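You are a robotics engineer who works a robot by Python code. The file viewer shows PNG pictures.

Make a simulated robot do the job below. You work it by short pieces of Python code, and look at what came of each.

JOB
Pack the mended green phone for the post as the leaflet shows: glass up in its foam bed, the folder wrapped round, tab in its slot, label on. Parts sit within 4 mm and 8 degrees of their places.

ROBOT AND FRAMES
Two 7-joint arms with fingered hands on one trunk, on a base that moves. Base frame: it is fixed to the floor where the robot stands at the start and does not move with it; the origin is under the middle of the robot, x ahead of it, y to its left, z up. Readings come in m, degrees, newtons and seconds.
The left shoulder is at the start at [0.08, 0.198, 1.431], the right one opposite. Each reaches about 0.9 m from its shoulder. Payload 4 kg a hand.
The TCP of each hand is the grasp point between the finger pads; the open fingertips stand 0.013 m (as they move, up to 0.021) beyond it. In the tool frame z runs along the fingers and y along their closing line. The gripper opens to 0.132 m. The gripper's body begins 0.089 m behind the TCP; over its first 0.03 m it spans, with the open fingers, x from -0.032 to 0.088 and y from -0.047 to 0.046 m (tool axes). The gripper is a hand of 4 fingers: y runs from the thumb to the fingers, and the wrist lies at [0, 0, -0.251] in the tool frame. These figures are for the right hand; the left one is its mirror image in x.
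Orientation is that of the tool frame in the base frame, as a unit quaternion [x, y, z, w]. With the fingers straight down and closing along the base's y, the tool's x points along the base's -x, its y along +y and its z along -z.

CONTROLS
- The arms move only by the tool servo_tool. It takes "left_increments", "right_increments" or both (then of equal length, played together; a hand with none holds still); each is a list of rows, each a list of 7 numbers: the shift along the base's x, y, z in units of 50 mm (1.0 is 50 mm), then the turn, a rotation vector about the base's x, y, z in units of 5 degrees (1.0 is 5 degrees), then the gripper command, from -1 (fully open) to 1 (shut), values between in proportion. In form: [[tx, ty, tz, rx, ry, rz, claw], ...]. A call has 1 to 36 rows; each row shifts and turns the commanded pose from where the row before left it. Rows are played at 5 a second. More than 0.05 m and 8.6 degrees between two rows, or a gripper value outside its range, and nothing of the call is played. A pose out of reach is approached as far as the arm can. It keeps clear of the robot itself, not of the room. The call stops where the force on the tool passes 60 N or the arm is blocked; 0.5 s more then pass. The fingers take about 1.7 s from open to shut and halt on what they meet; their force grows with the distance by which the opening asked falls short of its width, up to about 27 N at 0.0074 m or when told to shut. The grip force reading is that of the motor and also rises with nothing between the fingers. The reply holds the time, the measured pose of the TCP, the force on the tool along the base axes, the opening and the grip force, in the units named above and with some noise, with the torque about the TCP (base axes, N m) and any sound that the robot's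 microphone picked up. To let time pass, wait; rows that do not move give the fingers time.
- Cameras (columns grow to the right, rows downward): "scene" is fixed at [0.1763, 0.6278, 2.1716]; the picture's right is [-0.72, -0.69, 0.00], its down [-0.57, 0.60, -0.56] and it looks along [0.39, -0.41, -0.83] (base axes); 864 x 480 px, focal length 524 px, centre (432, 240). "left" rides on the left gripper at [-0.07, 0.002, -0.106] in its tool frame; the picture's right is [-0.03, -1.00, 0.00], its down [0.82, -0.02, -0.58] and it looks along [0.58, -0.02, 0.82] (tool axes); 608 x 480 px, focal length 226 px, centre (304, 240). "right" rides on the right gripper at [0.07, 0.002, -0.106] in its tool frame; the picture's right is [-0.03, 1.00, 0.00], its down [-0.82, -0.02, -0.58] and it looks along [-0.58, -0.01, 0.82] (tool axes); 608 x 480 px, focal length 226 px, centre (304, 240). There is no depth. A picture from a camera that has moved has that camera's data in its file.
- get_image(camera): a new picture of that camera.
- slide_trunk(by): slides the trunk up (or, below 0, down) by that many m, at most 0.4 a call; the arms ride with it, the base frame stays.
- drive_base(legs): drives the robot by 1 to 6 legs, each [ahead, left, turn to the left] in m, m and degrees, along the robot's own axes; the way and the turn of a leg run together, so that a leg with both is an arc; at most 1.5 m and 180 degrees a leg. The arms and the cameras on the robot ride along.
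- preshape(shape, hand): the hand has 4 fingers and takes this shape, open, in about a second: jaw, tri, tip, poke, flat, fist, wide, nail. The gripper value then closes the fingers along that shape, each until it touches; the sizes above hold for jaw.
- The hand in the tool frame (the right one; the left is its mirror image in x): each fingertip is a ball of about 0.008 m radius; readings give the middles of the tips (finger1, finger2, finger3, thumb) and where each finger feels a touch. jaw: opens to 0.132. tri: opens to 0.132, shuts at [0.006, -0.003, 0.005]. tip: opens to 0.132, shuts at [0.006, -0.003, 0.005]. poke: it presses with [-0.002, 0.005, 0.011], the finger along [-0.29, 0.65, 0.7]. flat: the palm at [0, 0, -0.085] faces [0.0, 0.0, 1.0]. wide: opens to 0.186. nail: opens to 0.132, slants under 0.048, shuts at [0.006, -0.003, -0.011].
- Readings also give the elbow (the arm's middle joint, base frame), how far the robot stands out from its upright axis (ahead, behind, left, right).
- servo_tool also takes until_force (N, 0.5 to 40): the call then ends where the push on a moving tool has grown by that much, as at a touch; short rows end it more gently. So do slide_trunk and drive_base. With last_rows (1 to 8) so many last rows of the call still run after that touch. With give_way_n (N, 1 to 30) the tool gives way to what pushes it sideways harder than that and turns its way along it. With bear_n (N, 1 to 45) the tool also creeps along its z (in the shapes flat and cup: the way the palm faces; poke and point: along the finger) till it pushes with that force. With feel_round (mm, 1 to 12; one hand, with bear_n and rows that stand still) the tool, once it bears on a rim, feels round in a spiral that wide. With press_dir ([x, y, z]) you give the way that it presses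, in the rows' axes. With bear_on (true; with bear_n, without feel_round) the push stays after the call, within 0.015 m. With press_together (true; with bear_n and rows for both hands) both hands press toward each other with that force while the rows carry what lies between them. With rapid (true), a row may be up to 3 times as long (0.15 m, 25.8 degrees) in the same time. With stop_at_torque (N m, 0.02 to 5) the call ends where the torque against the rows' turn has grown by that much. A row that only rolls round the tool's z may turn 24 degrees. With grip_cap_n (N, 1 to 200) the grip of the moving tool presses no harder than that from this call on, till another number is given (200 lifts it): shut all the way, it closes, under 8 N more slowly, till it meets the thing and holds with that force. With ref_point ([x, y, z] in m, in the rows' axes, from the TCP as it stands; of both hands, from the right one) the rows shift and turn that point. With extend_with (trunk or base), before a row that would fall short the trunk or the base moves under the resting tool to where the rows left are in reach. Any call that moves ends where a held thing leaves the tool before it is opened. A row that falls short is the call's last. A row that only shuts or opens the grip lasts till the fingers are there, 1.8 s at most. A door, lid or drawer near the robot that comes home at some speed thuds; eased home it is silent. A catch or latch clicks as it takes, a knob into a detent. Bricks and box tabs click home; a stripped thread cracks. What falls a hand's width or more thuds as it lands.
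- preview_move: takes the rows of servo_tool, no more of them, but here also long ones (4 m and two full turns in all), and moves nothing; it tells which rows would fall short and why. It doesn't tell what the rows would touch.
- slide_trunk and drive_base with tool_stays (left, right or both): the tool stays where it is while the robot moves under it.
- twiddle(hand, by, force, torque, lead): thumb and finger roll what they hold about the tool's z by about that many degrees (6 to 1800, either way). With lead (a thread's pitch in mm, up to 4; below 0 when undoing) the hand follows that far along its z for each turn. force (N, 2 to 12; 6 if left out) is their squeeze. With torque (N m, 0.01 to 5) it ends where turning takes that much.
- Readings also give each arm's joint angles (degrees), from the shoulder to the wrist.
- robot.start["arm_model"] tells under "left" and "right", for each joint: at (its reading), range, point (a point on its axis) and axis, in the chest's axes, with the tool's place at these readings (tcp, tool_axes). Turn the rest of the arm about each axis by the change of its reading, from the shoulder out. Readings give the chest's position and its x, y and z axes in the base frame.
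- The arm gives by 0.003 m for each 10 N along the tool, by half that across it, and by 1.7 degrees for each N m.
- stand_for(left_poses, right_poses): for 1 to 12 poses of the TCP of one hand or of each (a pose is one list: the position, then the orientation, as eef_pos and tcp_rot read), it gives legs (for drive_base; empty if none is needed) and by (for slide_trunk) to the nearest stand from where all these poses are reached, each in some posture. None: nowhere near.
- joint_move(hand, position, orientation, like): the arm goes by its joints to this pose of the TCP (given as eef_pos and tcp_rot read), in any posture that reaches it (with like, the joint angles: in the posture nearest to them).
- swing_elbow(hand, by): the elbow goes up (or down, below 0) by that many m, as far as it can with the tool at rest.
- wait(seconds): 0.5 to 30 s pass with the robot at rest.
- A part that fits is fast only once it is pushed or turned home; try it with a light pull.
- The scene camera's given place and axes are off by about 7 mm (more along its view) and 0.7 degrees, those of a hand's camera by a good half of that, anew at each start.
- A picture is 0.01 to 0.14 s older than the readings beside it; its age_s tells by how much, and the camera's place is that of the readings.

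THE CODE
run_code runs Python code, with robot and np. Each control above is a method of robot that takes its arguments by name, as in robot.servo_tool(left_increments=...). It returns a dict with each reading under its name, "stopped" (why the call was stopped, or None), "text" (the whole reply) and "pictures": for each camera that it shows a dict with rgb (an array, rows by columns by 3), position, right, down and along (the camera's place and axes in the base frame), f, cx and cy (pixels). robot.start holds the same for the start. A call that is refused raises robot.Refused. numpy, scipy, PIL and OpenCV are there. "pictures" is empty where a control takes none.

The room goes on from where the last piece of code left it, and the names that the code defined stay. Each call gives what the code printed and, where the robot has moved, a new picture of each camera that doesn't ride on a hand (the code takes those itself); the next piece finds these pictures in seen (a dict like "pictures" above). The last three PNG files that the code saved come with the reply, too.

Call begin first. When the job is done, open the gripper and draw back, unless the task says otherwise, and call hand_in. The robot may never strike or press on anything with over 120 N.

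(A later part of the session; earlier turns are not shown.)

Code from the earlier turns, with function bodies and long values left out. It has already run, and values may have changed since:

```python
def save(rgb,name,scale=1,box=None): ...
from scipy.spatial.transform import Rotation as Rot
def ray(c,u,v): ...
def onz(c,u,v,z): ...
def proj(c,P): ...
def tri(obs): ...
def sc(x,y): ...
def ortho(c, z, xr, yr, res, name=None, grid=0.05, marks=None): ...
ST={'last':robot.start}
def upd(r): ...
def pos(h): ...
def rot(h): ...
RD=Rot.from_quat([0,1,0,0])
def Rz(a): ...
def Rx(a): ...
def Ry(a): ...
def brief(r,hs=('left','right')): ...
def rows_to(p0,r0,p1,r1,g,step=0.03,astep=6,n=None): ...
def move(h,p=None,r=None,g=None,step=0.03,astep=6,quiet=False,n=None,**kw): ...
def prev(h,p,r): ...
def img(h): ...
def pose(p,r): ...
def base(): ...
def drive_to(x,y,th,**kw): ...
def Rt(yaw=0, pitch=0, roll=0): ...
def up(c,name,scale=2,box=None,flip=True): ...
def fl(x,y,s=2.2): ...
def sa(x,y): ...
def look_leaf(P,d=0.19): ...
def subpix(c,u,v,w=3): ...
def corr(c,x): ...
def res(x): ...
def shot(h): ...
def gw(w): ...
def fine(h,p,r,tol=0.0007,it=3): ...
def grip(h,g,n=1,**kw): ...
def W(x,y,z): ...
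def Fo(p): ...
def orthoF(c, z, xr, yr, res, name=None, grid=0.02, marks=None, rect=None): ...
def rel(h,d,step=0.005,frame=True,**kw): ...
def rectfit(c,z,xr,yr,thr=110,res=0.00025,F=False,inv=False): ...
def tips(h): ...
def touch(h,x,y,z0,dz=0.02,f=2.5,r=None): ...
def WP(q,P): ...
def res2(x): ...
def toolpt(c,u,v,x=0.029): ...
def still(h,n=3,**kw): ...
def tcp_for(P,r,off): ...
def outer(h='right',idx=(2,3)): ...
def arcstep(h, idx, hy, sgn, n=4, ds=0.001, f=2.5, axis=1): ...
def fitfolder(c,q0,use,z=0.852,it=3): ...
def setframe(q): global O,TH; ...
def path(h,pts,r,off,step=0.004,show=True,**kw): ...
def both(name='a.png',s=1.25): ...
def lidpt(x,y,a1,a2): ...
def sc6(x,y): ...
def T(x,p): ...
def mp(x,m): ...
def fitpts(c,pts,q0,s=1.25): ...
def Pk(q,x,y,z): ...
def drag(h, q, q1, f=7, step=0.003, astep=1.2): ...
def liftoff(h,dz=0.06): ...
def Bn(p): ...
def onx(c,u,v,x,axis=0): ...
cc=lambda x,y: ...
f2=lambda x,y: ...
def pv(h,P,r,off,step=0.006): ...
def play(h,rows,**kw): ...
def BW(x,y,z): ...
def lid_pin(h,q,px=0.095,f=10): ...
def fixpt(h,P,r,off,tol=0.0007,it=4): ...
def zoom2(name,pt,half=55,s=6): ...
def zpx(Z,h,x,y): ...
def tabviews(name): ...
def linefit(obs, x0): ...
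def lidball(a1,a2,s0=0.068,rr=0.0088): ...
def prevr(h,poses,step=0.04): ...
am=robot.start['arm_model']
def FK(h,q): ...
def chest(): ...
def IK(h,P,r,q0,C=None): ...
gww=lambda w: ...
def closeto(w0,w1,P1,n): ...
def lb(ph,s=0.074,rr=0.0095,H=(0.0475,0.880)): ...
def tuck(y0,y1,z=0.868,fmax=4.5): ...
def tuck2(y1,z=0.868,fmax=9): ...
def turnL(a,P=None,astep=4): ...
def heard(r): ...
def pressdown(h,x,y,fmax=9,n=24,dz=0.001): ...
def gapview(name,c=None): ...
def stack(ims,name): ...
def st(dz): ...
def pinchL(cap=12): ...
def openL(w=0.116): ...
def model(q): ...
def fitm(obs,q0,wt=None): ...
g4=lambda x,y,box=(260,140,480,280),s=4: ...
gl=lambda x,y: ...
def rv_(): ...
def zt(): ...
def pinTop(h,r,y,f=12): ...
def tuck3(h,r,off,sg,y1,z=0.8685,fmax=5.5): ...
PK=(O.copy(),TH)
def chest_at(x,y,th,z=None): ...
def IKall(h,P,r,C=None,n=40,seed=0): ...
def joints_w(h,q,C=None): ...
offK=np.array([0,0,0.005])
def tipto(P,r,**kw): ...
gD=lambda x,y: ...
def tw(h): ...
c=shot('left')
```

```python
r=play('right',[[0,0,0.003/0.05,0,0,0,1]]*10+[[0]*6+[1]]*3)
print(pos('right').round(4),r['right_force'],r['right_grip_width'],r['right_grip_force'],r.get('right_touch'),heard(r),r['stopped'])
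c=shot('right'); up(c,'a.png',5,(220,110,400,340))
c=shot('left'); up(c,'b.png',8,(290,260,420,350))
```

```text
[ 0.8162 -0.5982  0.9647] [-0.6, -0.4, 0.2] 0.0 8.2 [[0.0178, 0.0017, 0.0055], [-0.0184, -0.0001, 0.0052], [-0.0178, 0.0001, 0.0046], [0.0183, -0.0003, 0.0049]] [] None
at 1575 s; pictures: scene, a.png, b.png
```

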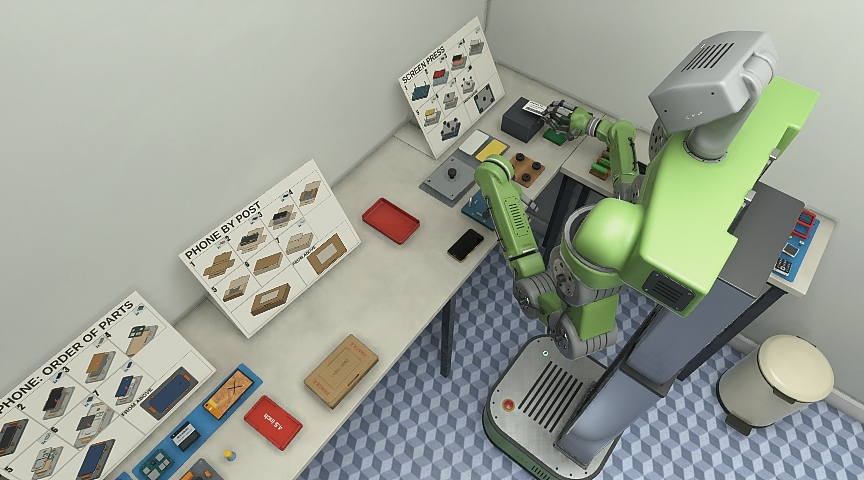

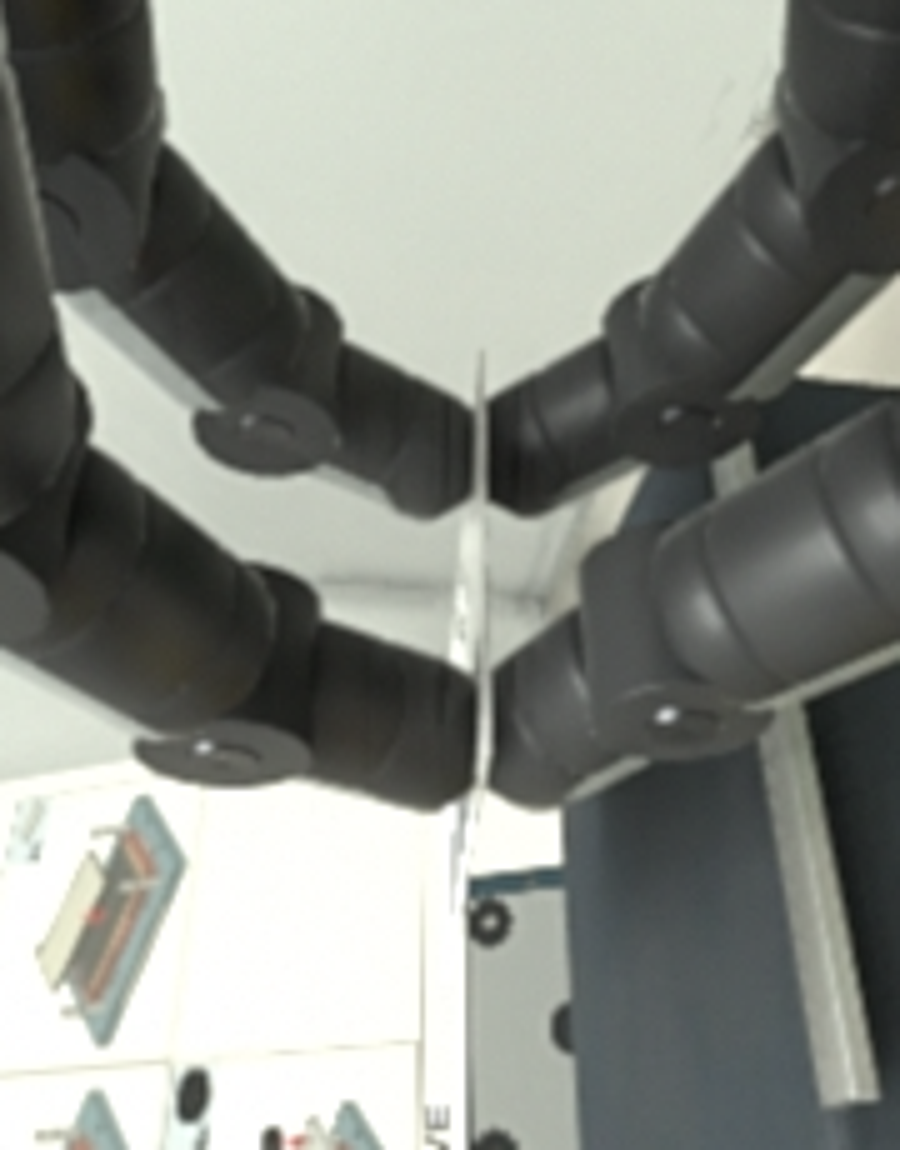

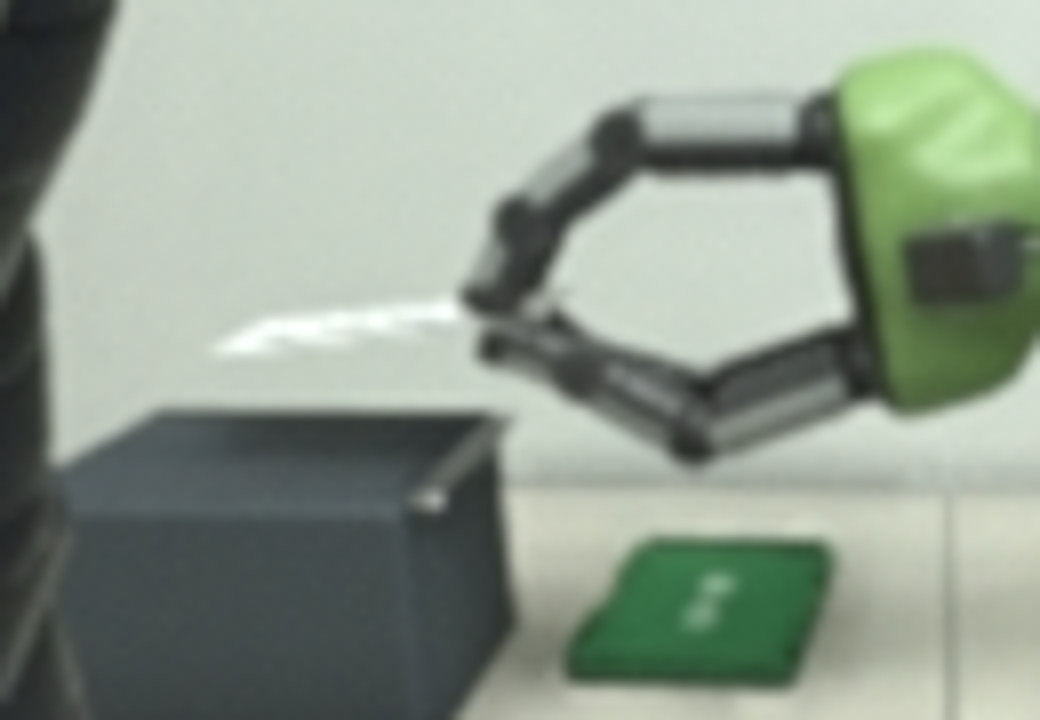

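```python
move('right',pos('right')+[-0.03,-0.003,0.07],rot('right'),step=0.008)
print(ST['last']['text'])
```

```text
right [ 0.7864 -0.5999  1.0367] rpy [ 79.8  -0.3 -84.1] F [0.5, 0.2, -0.2] w 0.0 gf 7.4
  > right joints allow a turn about the tool's z of: [250.0, -120.0]
  > stops so far: 2
t: 1577.5
left_eef_pos: [0.6593, -0.1984, 0.9918]
left_tcp_rot: [0.718, -0.654, 0.177, 0.163]
left_force: [0.8, 0.1, -0.5]
left_moment: [0.02, -0.01, -0.01]
left_grip_width: 0.1316
left_grip_force: 0.1
left_shape: jaw
left_fingertips: [[-0.0178, 0.0737, 0.005], [0.0182, 0.0746, 0.0061], [0.0182, -0.0736, 0.0055], [-0.0174, -0.0746, 0.0046]]
left_joint angles: [-30.8, -15.5, 58.2, 75.3, 158.9, 127.3, -5.8]
left_elbow: [0.3896, 0.0429, 1.1031]
right_eef_pos: [0.7864, -0.5999, 1.0367]
right_tcp_rot: [0.513, 0.571, 0.475, 0.431]
right_force: [0.5, 0.2, -0.2]
right_moment: [-0.01, -0.03, -0.01]
right_grip_width: 0.0
right_grip_force: 7.4
right_shape: jaw
right_fingertips: [[0.0172, 0.006, 0.0039], [-0.0174, 0.006, 0.0049], [-0.0177, -0.0064, 0.0049], [0.019, -0.0051, 0.0038]]
right_touch: [[0.0173, 0.0008, 0.0048], [-0.0172, -0.0006, 0.0046], [-0.0173, 0.0001, 0.0044], [0.0186, -0.0004, 0.0042]]
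right_joint angles: [62.9, -12.5, 37.9, 74.9, 96.4, -78.6, -52.2]
right_elbow: [0.3739, -0.3682, 1.0652]
right joints allow a turn about the tool's z of: [250.0, -120.0]
trunk travel left (down, up): [-0.772, 0.068]
robot x, y, heading: [0.2432, -0.1213, 5.1]
stands out: [0.517, 0.275, 0.298, 0.593]
chest position: [0.2427, -0.1207, 1.3637]
chest axes: [[0.9961, 0.0886, -0.0013], [-0.0886, 0.9961, 0.0012], [0.0014, -0.001, 1.0]]
stops so far: 2
at 1577 s; pictures: scene
```

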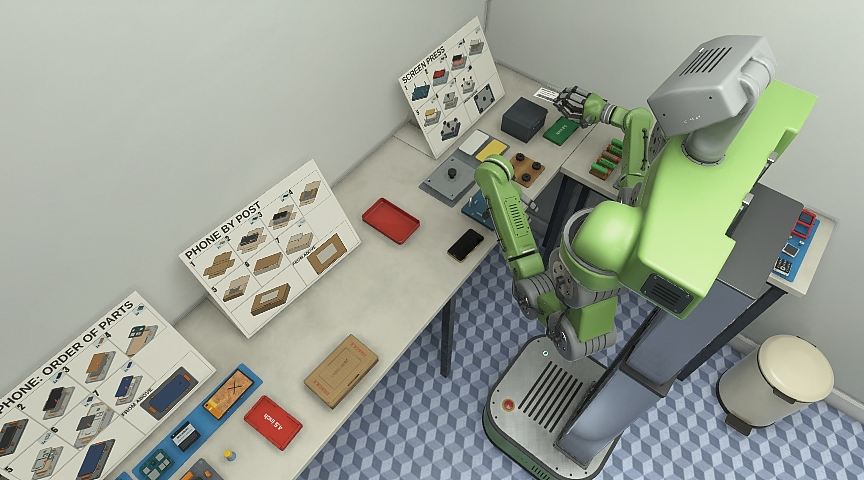

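```python
O,TH=PK[0].copy(),PK[1]
print(O,TH)
for k,v in list(globals().items()):
    if isinstance(v,Rot) and v.single and k[0]=='r': print(k,(Rz(-TH)*v*RD.inv()).as_euler('xyz',degrees=True).round(0),end='; ')
print()
print(am['left']['range']); print(am['right']['range'])
rP=Rz(TH+90)*Ry(-60)*Rz(-90)*RD
qr=np.array(ST['last']['right_joint angles']); ql=np.array(ST['last']['left_joint angles'])
for b in [(0.24,0.05,5),(0.24,0.15,5),(0.24,0.25,5),(0.24,0.0,30),(0.24,0.1,30),(0.2,0.2,20),(0.15,0.2,20),(0.15,0.3,5),(0.24,0.1,20)]:
    C=chest_at(*b)
    a=IK('right',W(0.004,-0.035,0.915),rP,[-37,18,19,48,77,-62,-58],C)
    a2=IK('right',W(0.004,-0.12,0.95),rP,[-37,18,19,48,77,-62,-58],C)
    out=[]
    for yaw in (180,90,135):
        out.append((yaw,IK('left',W(0.004,0.11,0.893),Rz(TH+yaw)*RD,ql,C)))
    print(b,'R',a,a2)
    for o in out: print('      L',o)
```

```text
[0.6744 0.4412 0.    ] 3.3499999999999996
rg [ 0. -4.  0.]; rp [ 0.  0. 91.]; ry [  0.   0. 108.]; rr [-55.  -0.  92.]; rr2 [-3.  0. 76.]; rl [-55.  -0.  96.]; r_ [-60.  -0.  81.]; rq [  0.  -0. 107.]; rv [  0.   0. 114.]; r0 [-55.  -0.  83.]; r1 [-55.  -0.  83.]; rl2 [-55.  -0.  83.]; rL [ 0.  0. 21.]; rP [  0. -60.  21.]; rP30 [  0. -25.  23.]; rL0 [-0.  0. 21.]; rLv [  0.   0. -89.]; rF [  0. -55.  21.]; rA [   0.   20. -179.]; rH [ 0.  0. 90.]; rB [   0.    0. -180.]; rC [   0.  -17. -180.]; rG [  0. -32.  20.]; rT [20.  0.  0.]; rT2 [ 20.   0. 180.]; rV [  0. -25.  -3.]; rK [ 80.  -0. -88.]; rW [ 0. 28. 92.]; 
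[[-107.0, 107.0], [-66.0, 124.0], [-26.0, 95.0], [2.0, 147.0], [-164.0, 164.0], [-164.0, 164.0], [-172.0, 172.0]]
[[-107.0, 107.0], [-66.0, 124.0], [-26.0, 95.0], [2.0, 147.0], [-164.0, 164.0], [-164.0, 164.0], [-172.0, 172.0]]
(0.24, 0.05, 5) R (array([-38.,  17.,  21.,  48.,  73., -64., -54.]), 0.0) (array([-29.,   2.,  31.,  63.,  76., -80., -45.]), 0.0)
      L (180, (array([ 34.,   6.,  45.,  51., 135., 127.,   9.]), 0.0))
      L (90, (array([ 34.,   3.,  55.,  41., 138., 122., -77.]), 0.0))
      L (135, (array([ 34.,   4.,  50.,  46., 136., 125., -34.]), 0.0))
(0.24, 0.15, 5) R (array([-28.,   2.,  28.,  62.,  78., -78., -51.]), 0.0) (array([-17.,  -8.,  35.,  72.,  85., -94., -44.]), 0.0)
      L (180, (array([ 23.,  -9.,  53.,  61., 131., 132.,  17.]), 0.0))
      L (90, (array([ 23., -14.,  64.,  50., 136., 126., -69.]), 0.0))
      L (135, (array([ 23., -11.,  59.,  56., 134., 129., -26.]), 0.0))
(0.24, 0.25, 5) R (array([-15.,  -9.,  31.,  71.,  86., -93., -51.]), 0.0) (array([  -2.,  -15.,   39.,   75.,   96., -112.,  -44.]), 0.0)
      L (180, (array([ 10., -18.,  55.,  69., 129., 135.,  28.]), 0.0))
      L (90, (array([ 10., -23.,  68.,  58., 134., 128., -57.]), 0.0))
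      L (135, (array([ 10., -21.,  62.,  63., 132., 132., -14.]), 0.0))
(0.24, 0.0, 30) R (array([-18.,   3.,  27.,  61.,  67., -62., -45.]), 0.0) (array([ -9., -11.,  34.,  77.,  72., -78., -40.]), 0.0)
      L (180, (array([  6.,  40.,  18.,  33., 144., 111.,  21.]), 0.0))
      L (90, (array([  6.,  39.,  23.,  28., 145., 109., -68.]), 0.0))
      L (135, (array([  6.,  39.,  20.,  31., 145., 110., -23.]), 0.0))
(0.24, 0.1, 30) R (array([ -8., -12.,  31.,  76.,  74., -75., -46.]), 0.0) (array([  5., -22.,  36.,  87.,  83., -92., -42.]), 0.0)
      L (180, (array([ -2.,  20.,  34.,  44., 138., 122.,  24.]), 0.0))
      L (90, (array([ -2.,  18.,  41.,  37., 140., 118., -64.]), 0.0))
      L (135, (array([ -2.,  19.,  38.,  41., 139., 120., -20.]), 0.0))
(0.2, 0.2, 20) R (array([ -3.,  -8.,  31.,  71.,  84., -90., -50.]), 0.0) (array([  10.,  -15.,   38.,   76.,   94., -108.,  -44.]), 0.0)
      L (180, (array([ -3.,   9.,  41.,  51., 135., 127.,  32.]), 0.0))
      L (90, (array([ -3.,   6.,  50.,  42., 138., 122., -56.]), 0.0))
      L (135, (array([ -3.,   8.,  45.,  47., 136., 125., -12.]), 0.0))
(0.15, 0.2, 20) R (array([ -0.,   2.,  28.,  61.,  86., -91., -53.]), 0.0) (array([  11.,   -5.,   36.,   66.,   94., -108.,  -46.]), 0.0)
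      L (180, (array([ -5.,  24.,  30.,  43., 139., 120.,  37.]), 0.0))
      L (90, (array([ -5.,  22.,  37.,  36., 141., 117., -51.]), 0.0))
      L (135, (array([ -5.,  23.,  33.,  40., 140., 119.,  -7.]), 0.0))
(0.15, 0.3, 5) R (array([  -5.,    8.,   27.,   54.,   91., -101.,  -56.]), 0.0) (array([   6.,    3.,   36.,   54.,  100., -118.,  -49.]), 0.0)
      L (180, (array([  1.,   3.,  44.,  56., 133., 130.,  40.]), 0.0))
      L (90, (array([  1.,  -0.,  54.,  47., 136., 125., -46.]), 0.0))
      L (135, (array([  1.,   2.,  49.,  52., 135., 128.,  -3.]), 0.0))
(0.24, 0.1, 20) R (array([-19.,  -4.,  29.,  68.,  74., -73., -47.]), 0.0) (array([ -7., -15.,  35.,  80.,  81., -90., -42.]), 0.0)
      L (180, (array([  9.,   9.,  42.,  50., 135., 126.,  19.]), 0.0))
      L (90, (array([  9.,   7.,  51.,  41., 138., 122., -68.]), 0.0))
      L (135, (array([  9.,   8.,  46.,  45., 137., 124., -24.]), 0.0))
at 1577 s; pictures: none, as the robot has not moved
```

```python
rLw=Rz(TH+180)*RD
rowsL=prevr('left',[(np.array([0.66,-0.15,1.04]),rot('left')),(np.array([0.665,0.36,1.02]),rLw)])
rP=Rz(TH+90)*Ry(-60)*Rz(-90)*RD
rmid=Rz(45)*Ry(-70)*Rz(-90)*RD
rowsR=prevr('right',[(np.array([0.74,-0.33,1.05]),rmid),(np.array([0.68,0.0,1.04]),rP)])
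for P,r in [((0.74,-0.33,1.05),rmid),((0.68,0,1.04),rP)]:
    q,e=IK('right',P,r,qr); print(q,e,joints_w('right',q)[3:])
```

```text
15 every row is in reach
16 right hand would fall short: row 16 (row 16: the arm would meet the other arm; short by 0.005 m and 1.0 degrees; the last pose is in reach with the trunk moved by -0.25 m; with extend_with the robot looks for a place from which the rows are in reach)
[  44.  -31.   50.   91.  105. -110.  -35.] 0.0 [array([ 0.34 , -0.312,  1.072]), array([ 0.421, -0.377,  1.072]), array([ 0.573, -0.5  ,  1.143]), array([ 0.621, -0.454,  1.119])]
[ -10.  -19.   53.   78.   95. -112.  -29.] 0.0 [array([ 0.405, -0.292,  1.086]), array([ 0.506, -0.265,  1.089]), array([ 0.692, -0.215,  1.166]), array([ 0.687, -0.155,  1.132])]
at 1577 s; pictures: scene
```

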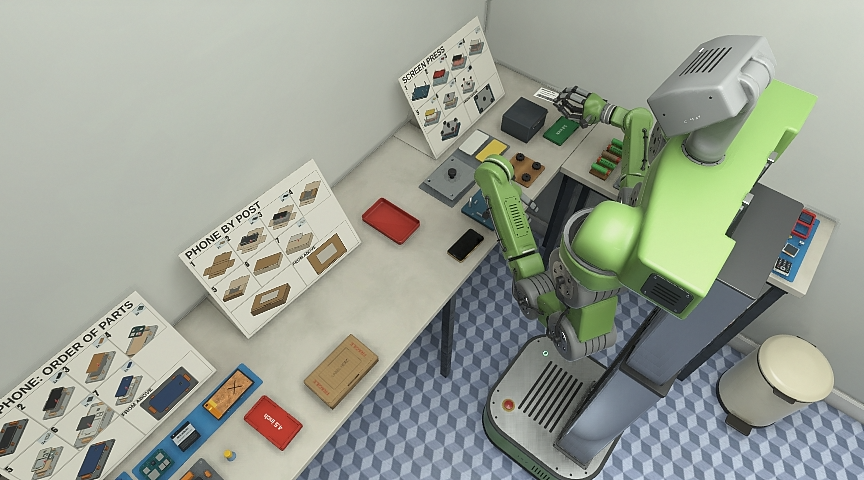

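```python
move('left',[0.66,-0.15,1.04],rot('left'),step=0.02)
move('left',[0.665,0.36,1.02],rLw,step=0.025,astep=4)
print(ST['last']['left_joint angles'])
rowsR=prevr('right',[(np.array([0.74,-0.33,1.05]),rmid),(np.array([0.68,0.0,1.04]),rP)])
```

```text
left [ 0.6617 -0.148   1.0412] rpy [ 0.1 27.8 95.4] F [0.1, -0.2, 0.8] w 0.1316 gf 0.2
  > left joints allow a turn about the tool's z of: [160.0, -200.0]
  > stops so far: 2
left [0.6628 0.3591 1.019 ] rpy [   0.1    0.1 -176.9] F [0.8, -0.3, 0.5] w 0.1316 gf 0.0
  > left joints allow a turn about the tool's z of: [170.0, -190.0]
  > stops so far: 2
[32.6, -5.6, 78.2, 40.4, 119.4, 148.9, -5.4]
16 every row is in reach
at 1584 s; pictures: scene
```

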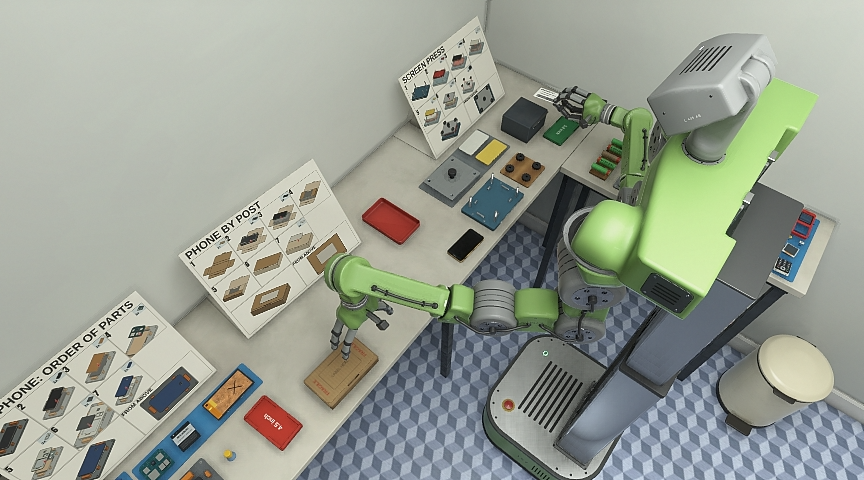

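```python
r=move('right',[0.74,-0.33,1.05],rmid,step=0.015,astep=3)
print(r.get('right_touch'),r['right_joint angles'])
if not r['stopped']:
    r=move('right',[0.68,0.0,1.04],rP,step=0.015,astep=3)
    print(r.get('right_touch'),r['right_joint angles'])
both('x.png')
```

```text
right [ 0.7376 -0.3308  1.0497] rpy [ 69.9   0.  -45.2] F [-0.6, -0.1, -0.6] w 0.0 gf 8.4
  > right joints allow a turn about the tool's z of: [80.0, -140.0]
  > stops so far: 2
[[0.0177, 0.0009, 0.0049], [-0.0176, 0.0006, 0.0053], [-0.0189, -0.0003, 0.0044], [0.0181, 0.0001, 0.0038]] [44.5, -29.6, 45.9, 94.1, 105.8, -111.9, -32.5]
right [ 0.681  -0.0004  1.0402] rpy [60.3  0.   2.9] F [0.3, -0.4, -0.2] w 0.0 gf 8.1
  > right joints allow a turn about the tool's z of: [220.0, -150.0]
  > stops so far: 2
[[0.0184, 0.0005, 0.0043], [-0.0178, -0.0002, 0.0055], [-0.0175, 0.0006, 0.0047], [0.018, -0.0001, 0.004]] [-9.2, -16.8, 47.8, 83.3, 95.8, -113.3, -26.3]
at 1595 s; pictures: scene, x.png
```

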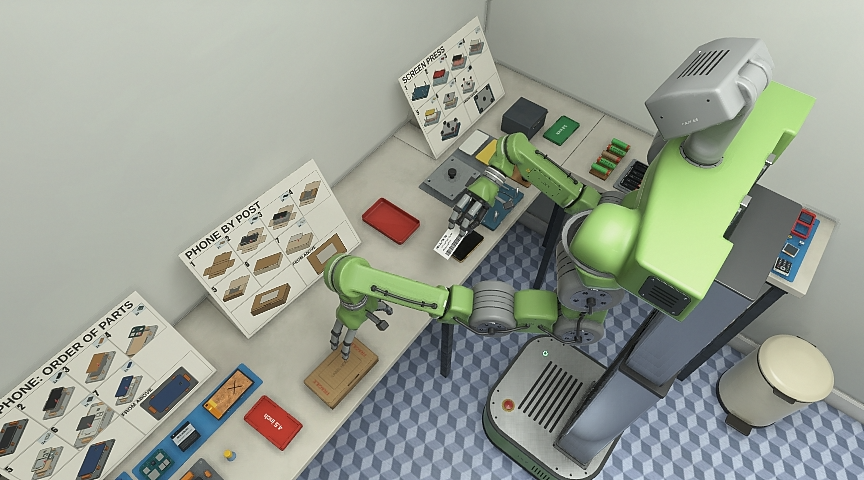

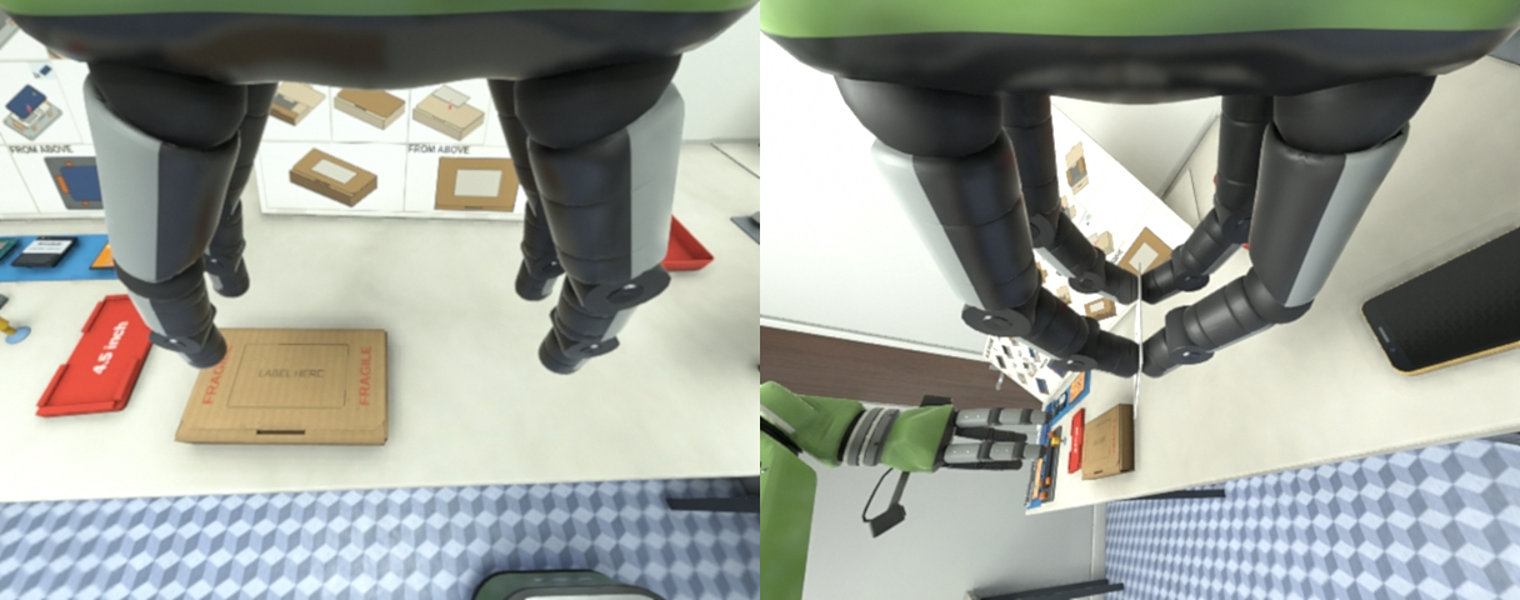

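```python
b=base(); r=drive_to(0.24,0.15,b[2])
brief(ST['last']); print(ST['last'].get('right_touch'))
both('x.png')
```

```text
base [0.2374, 0.1471, 5.1] None
left [0.6571 0.6296 1.016 ] rpy [   0.5   -0.  -176.7] F [0.7, 0.4, 1.3] w 0.1316 gf 0.1
right [0.6763 0.27   1.0397] rpy [60.3  0.1  3.1] F [-0.7, 0.6, 0.6] w 0.0 gf 7.8
  > stops so far: 2
[[0.0187, 0.001, 0.0038], [-0.0182, -0.0005, 0.0049], [-0.0184, -0.0002, 0.0048], [0.0179, -0.0009, 0.0043]]
at 1597 s; pictures: scene, x.png
```

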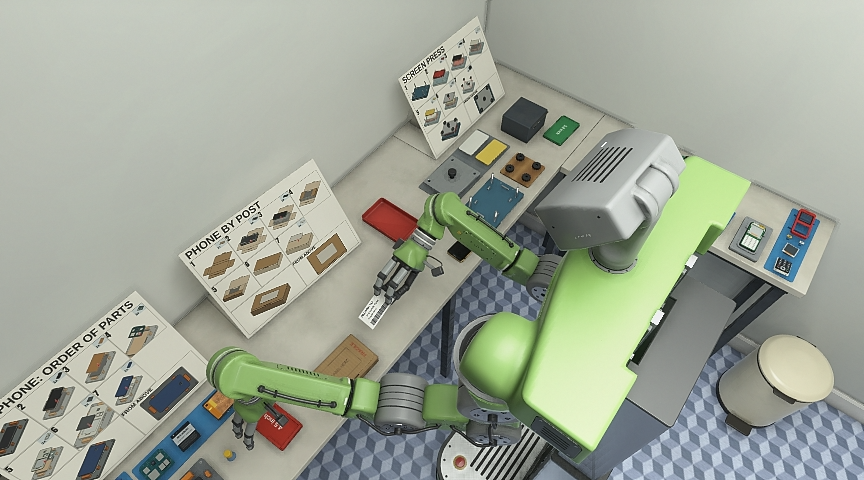

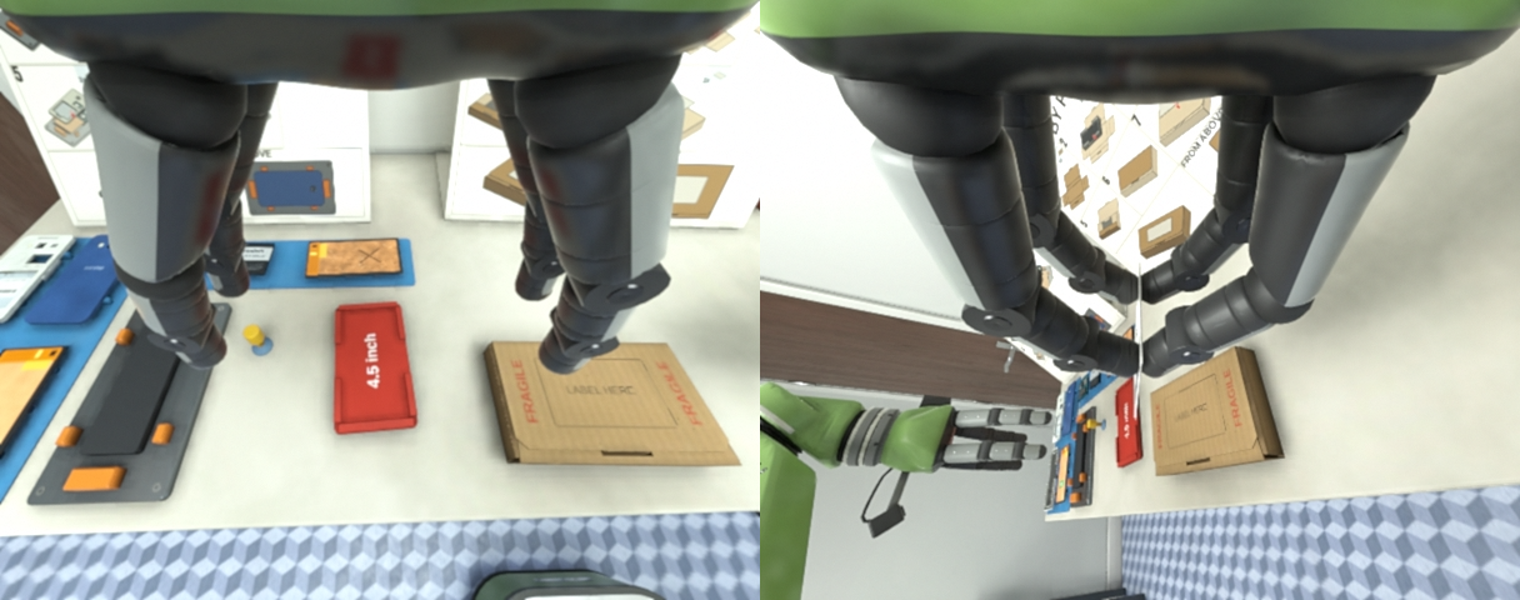

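```python
move('left',W(0.004,0.05,1.0),rLw,step=0.02,quiet=True)
move('left',W(0.004,0.035,0.925),rLw,step=0.015,quiet=True); still('left',3)
cA=shot('left'); up(cA,'a.png',2)
orthoF(cA,0.8795,(-0.065,0.065),(-0.1,0.1),0.00016,'b.png',grid=0.01)
print(Fo(cA['position']))
```

```text
[-0.0647  0.0343  1.0306]
at 1602 s; pictures: scene, a.png, b.png
```

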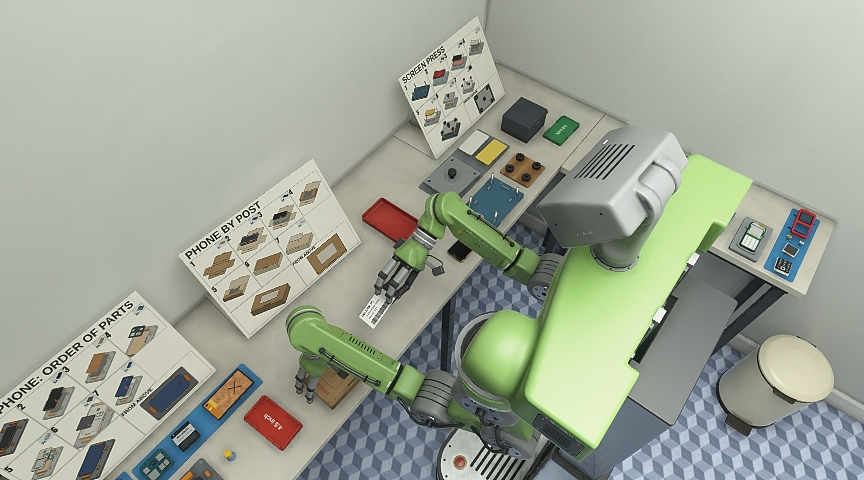

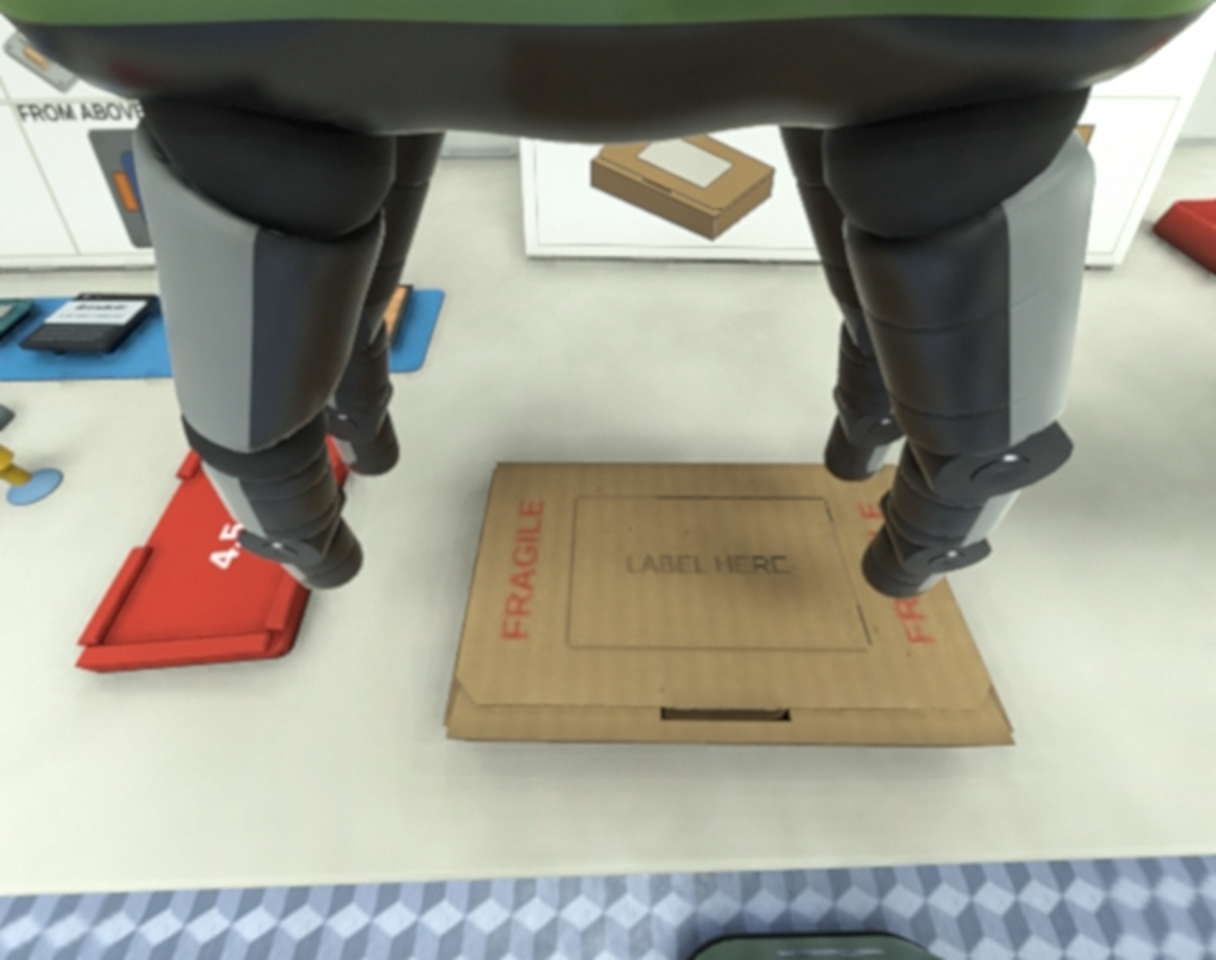

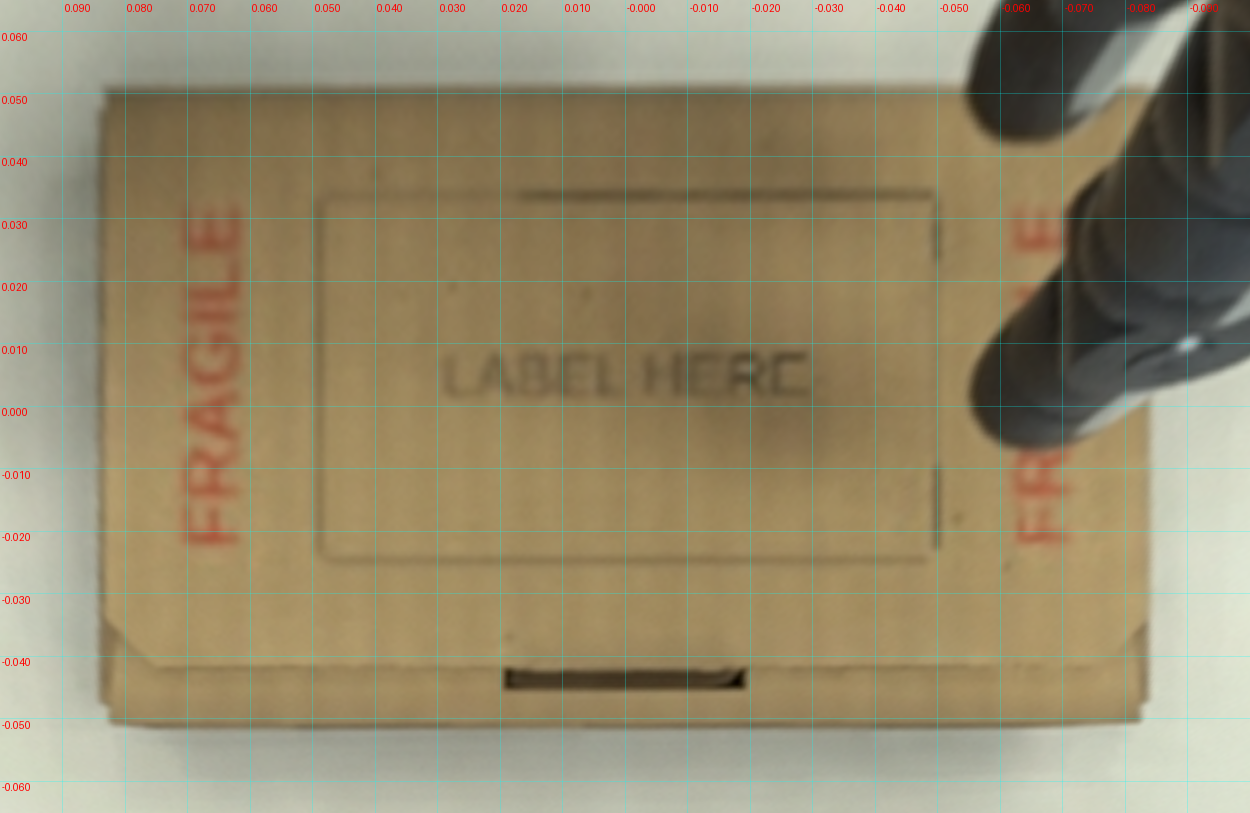

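```python
rLs=Rz(TH+90)*RD
move('left',W(0.004,0.09,0.96),rLw,step=0.015,quiet=True)
move('left',W(0.004,0.10,0.945),rLs,step=0.015,astep=6); still('left',2)
rP=Rz(TH+90)*Ry(-56)*Rz(-90)*RD
tipto(W(0.0045,-0.05,1.0),rP,step=0.012,astep=3,quiet=True)
tipto(W(0.0045,-0.028,0.945),rP,step=0.008); still('right',3)
print(Fo(pos('right')+rot('right').apply(offK)),ST['last'].get('right_touch'))
cB=shot('left'); up(cB,'a.png',2)
cR=shot('right'); up(cR,'b.png',2)
```

```text
left [0.6746 0.5412 0.946 ] rpy [ 0.4  0.1 93.1] F [-0.1, -0.5, 0.0] w 0.1316 gf 0.0
  > left joints allow a turn about the tool's z of: [100.0, -270.0]
  > stops so far: 2
right [0.6822 0.41   0.9464] rpy [56.1 -0.1  3.4] F [0.7, 1.2, 0.2] w 0.0 gf 8.4
  > right joints allow a turn about the tool's z of: [230.0, -130.0]
  > stops so far: 2
[ 0.006  -0.0276  0.944 ] [[0.0176, 0.0008, 0.0038], [-0.0179, 0.0003, 0.0045], [-0.0181, 0.0002, 0.0037], [0.0187, 0.0001, 0.0044]]
at 1614 s; pictures: scene, a.png, b.png
```

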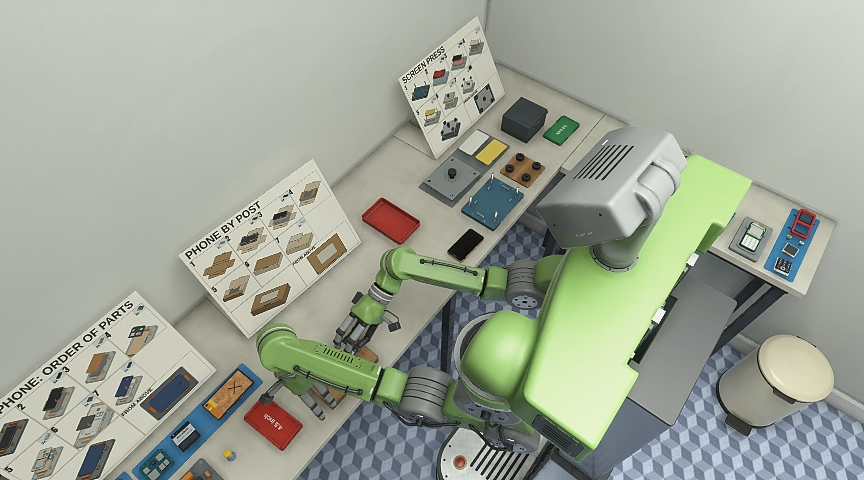

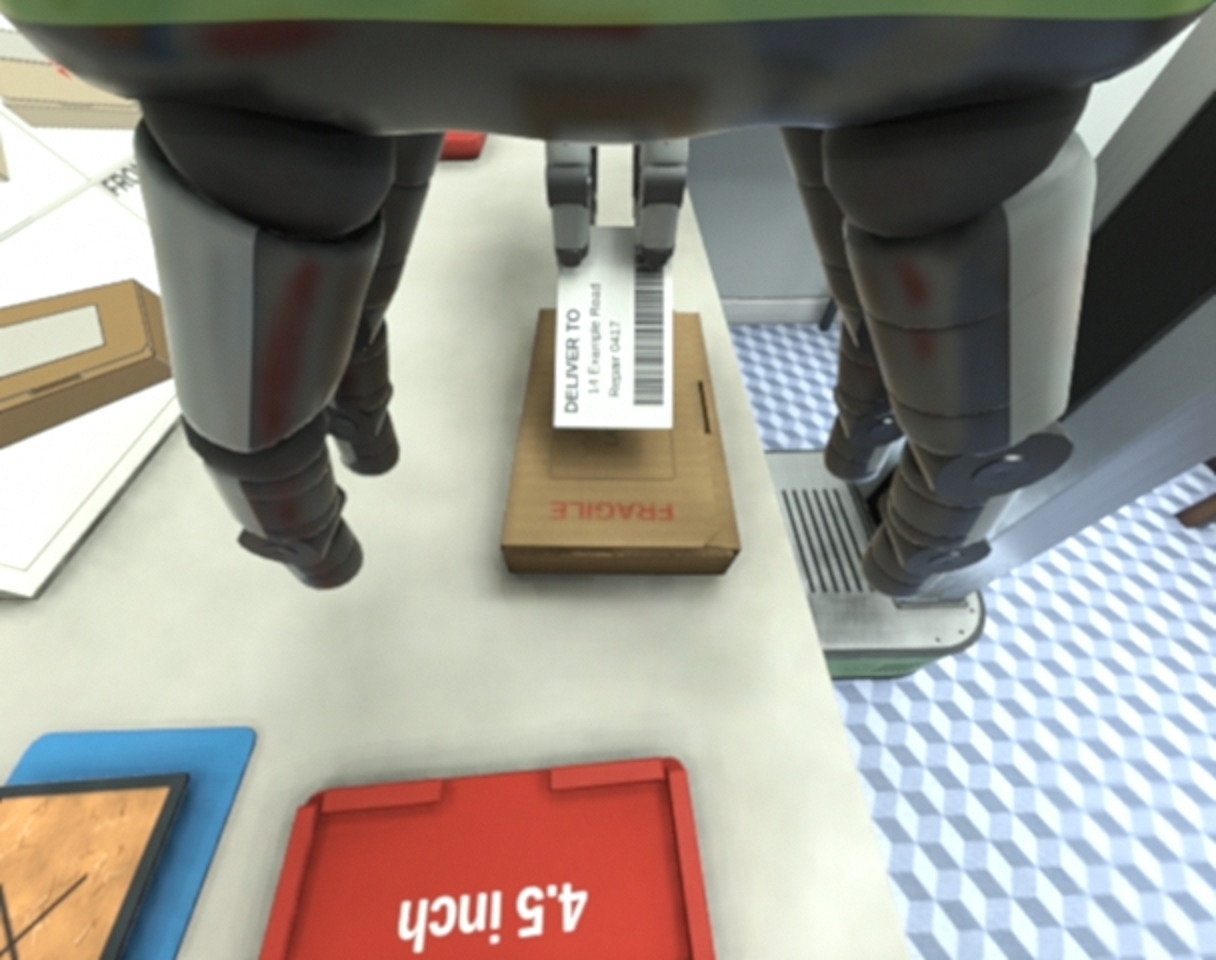

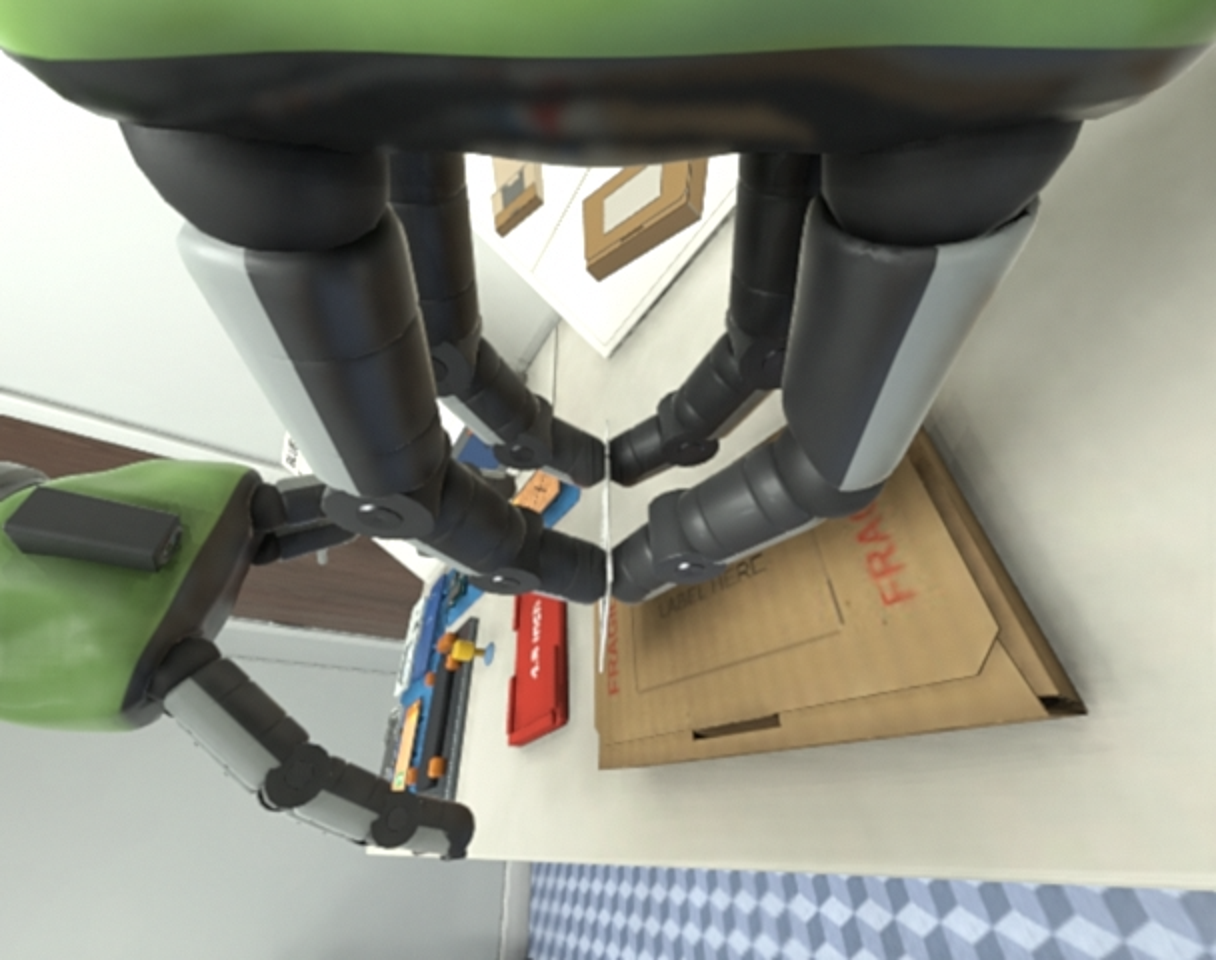

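```python
move('left',W(0.004,0.055,0.935),rLs,step=0.01,quiet=True); still('left',3)
cC=shot('left'); cR=shot('right')
def zoomc(c,P,name,half=45,s=10):
    u,v=proj(c,P); box=(int(u-half),int(v-half),int(u+half),int(v+half)); up(c,name,s,box); 
    return lambda x,y:(box[2]-x/s,box[3]-y/s)
zB=zoomc(cB,W(0.004,0.035,0.9),'a.png',50,9)
zC=zoomc(cC,W(0.004,0.035,0.9),'b.png',55,9)
zR=zoomc(cR,W(-0.02,0.035,0.895),'c.png',40,10)
```

```text
at 1616 s; pictures: scene, a.png, b.png, c.png
```

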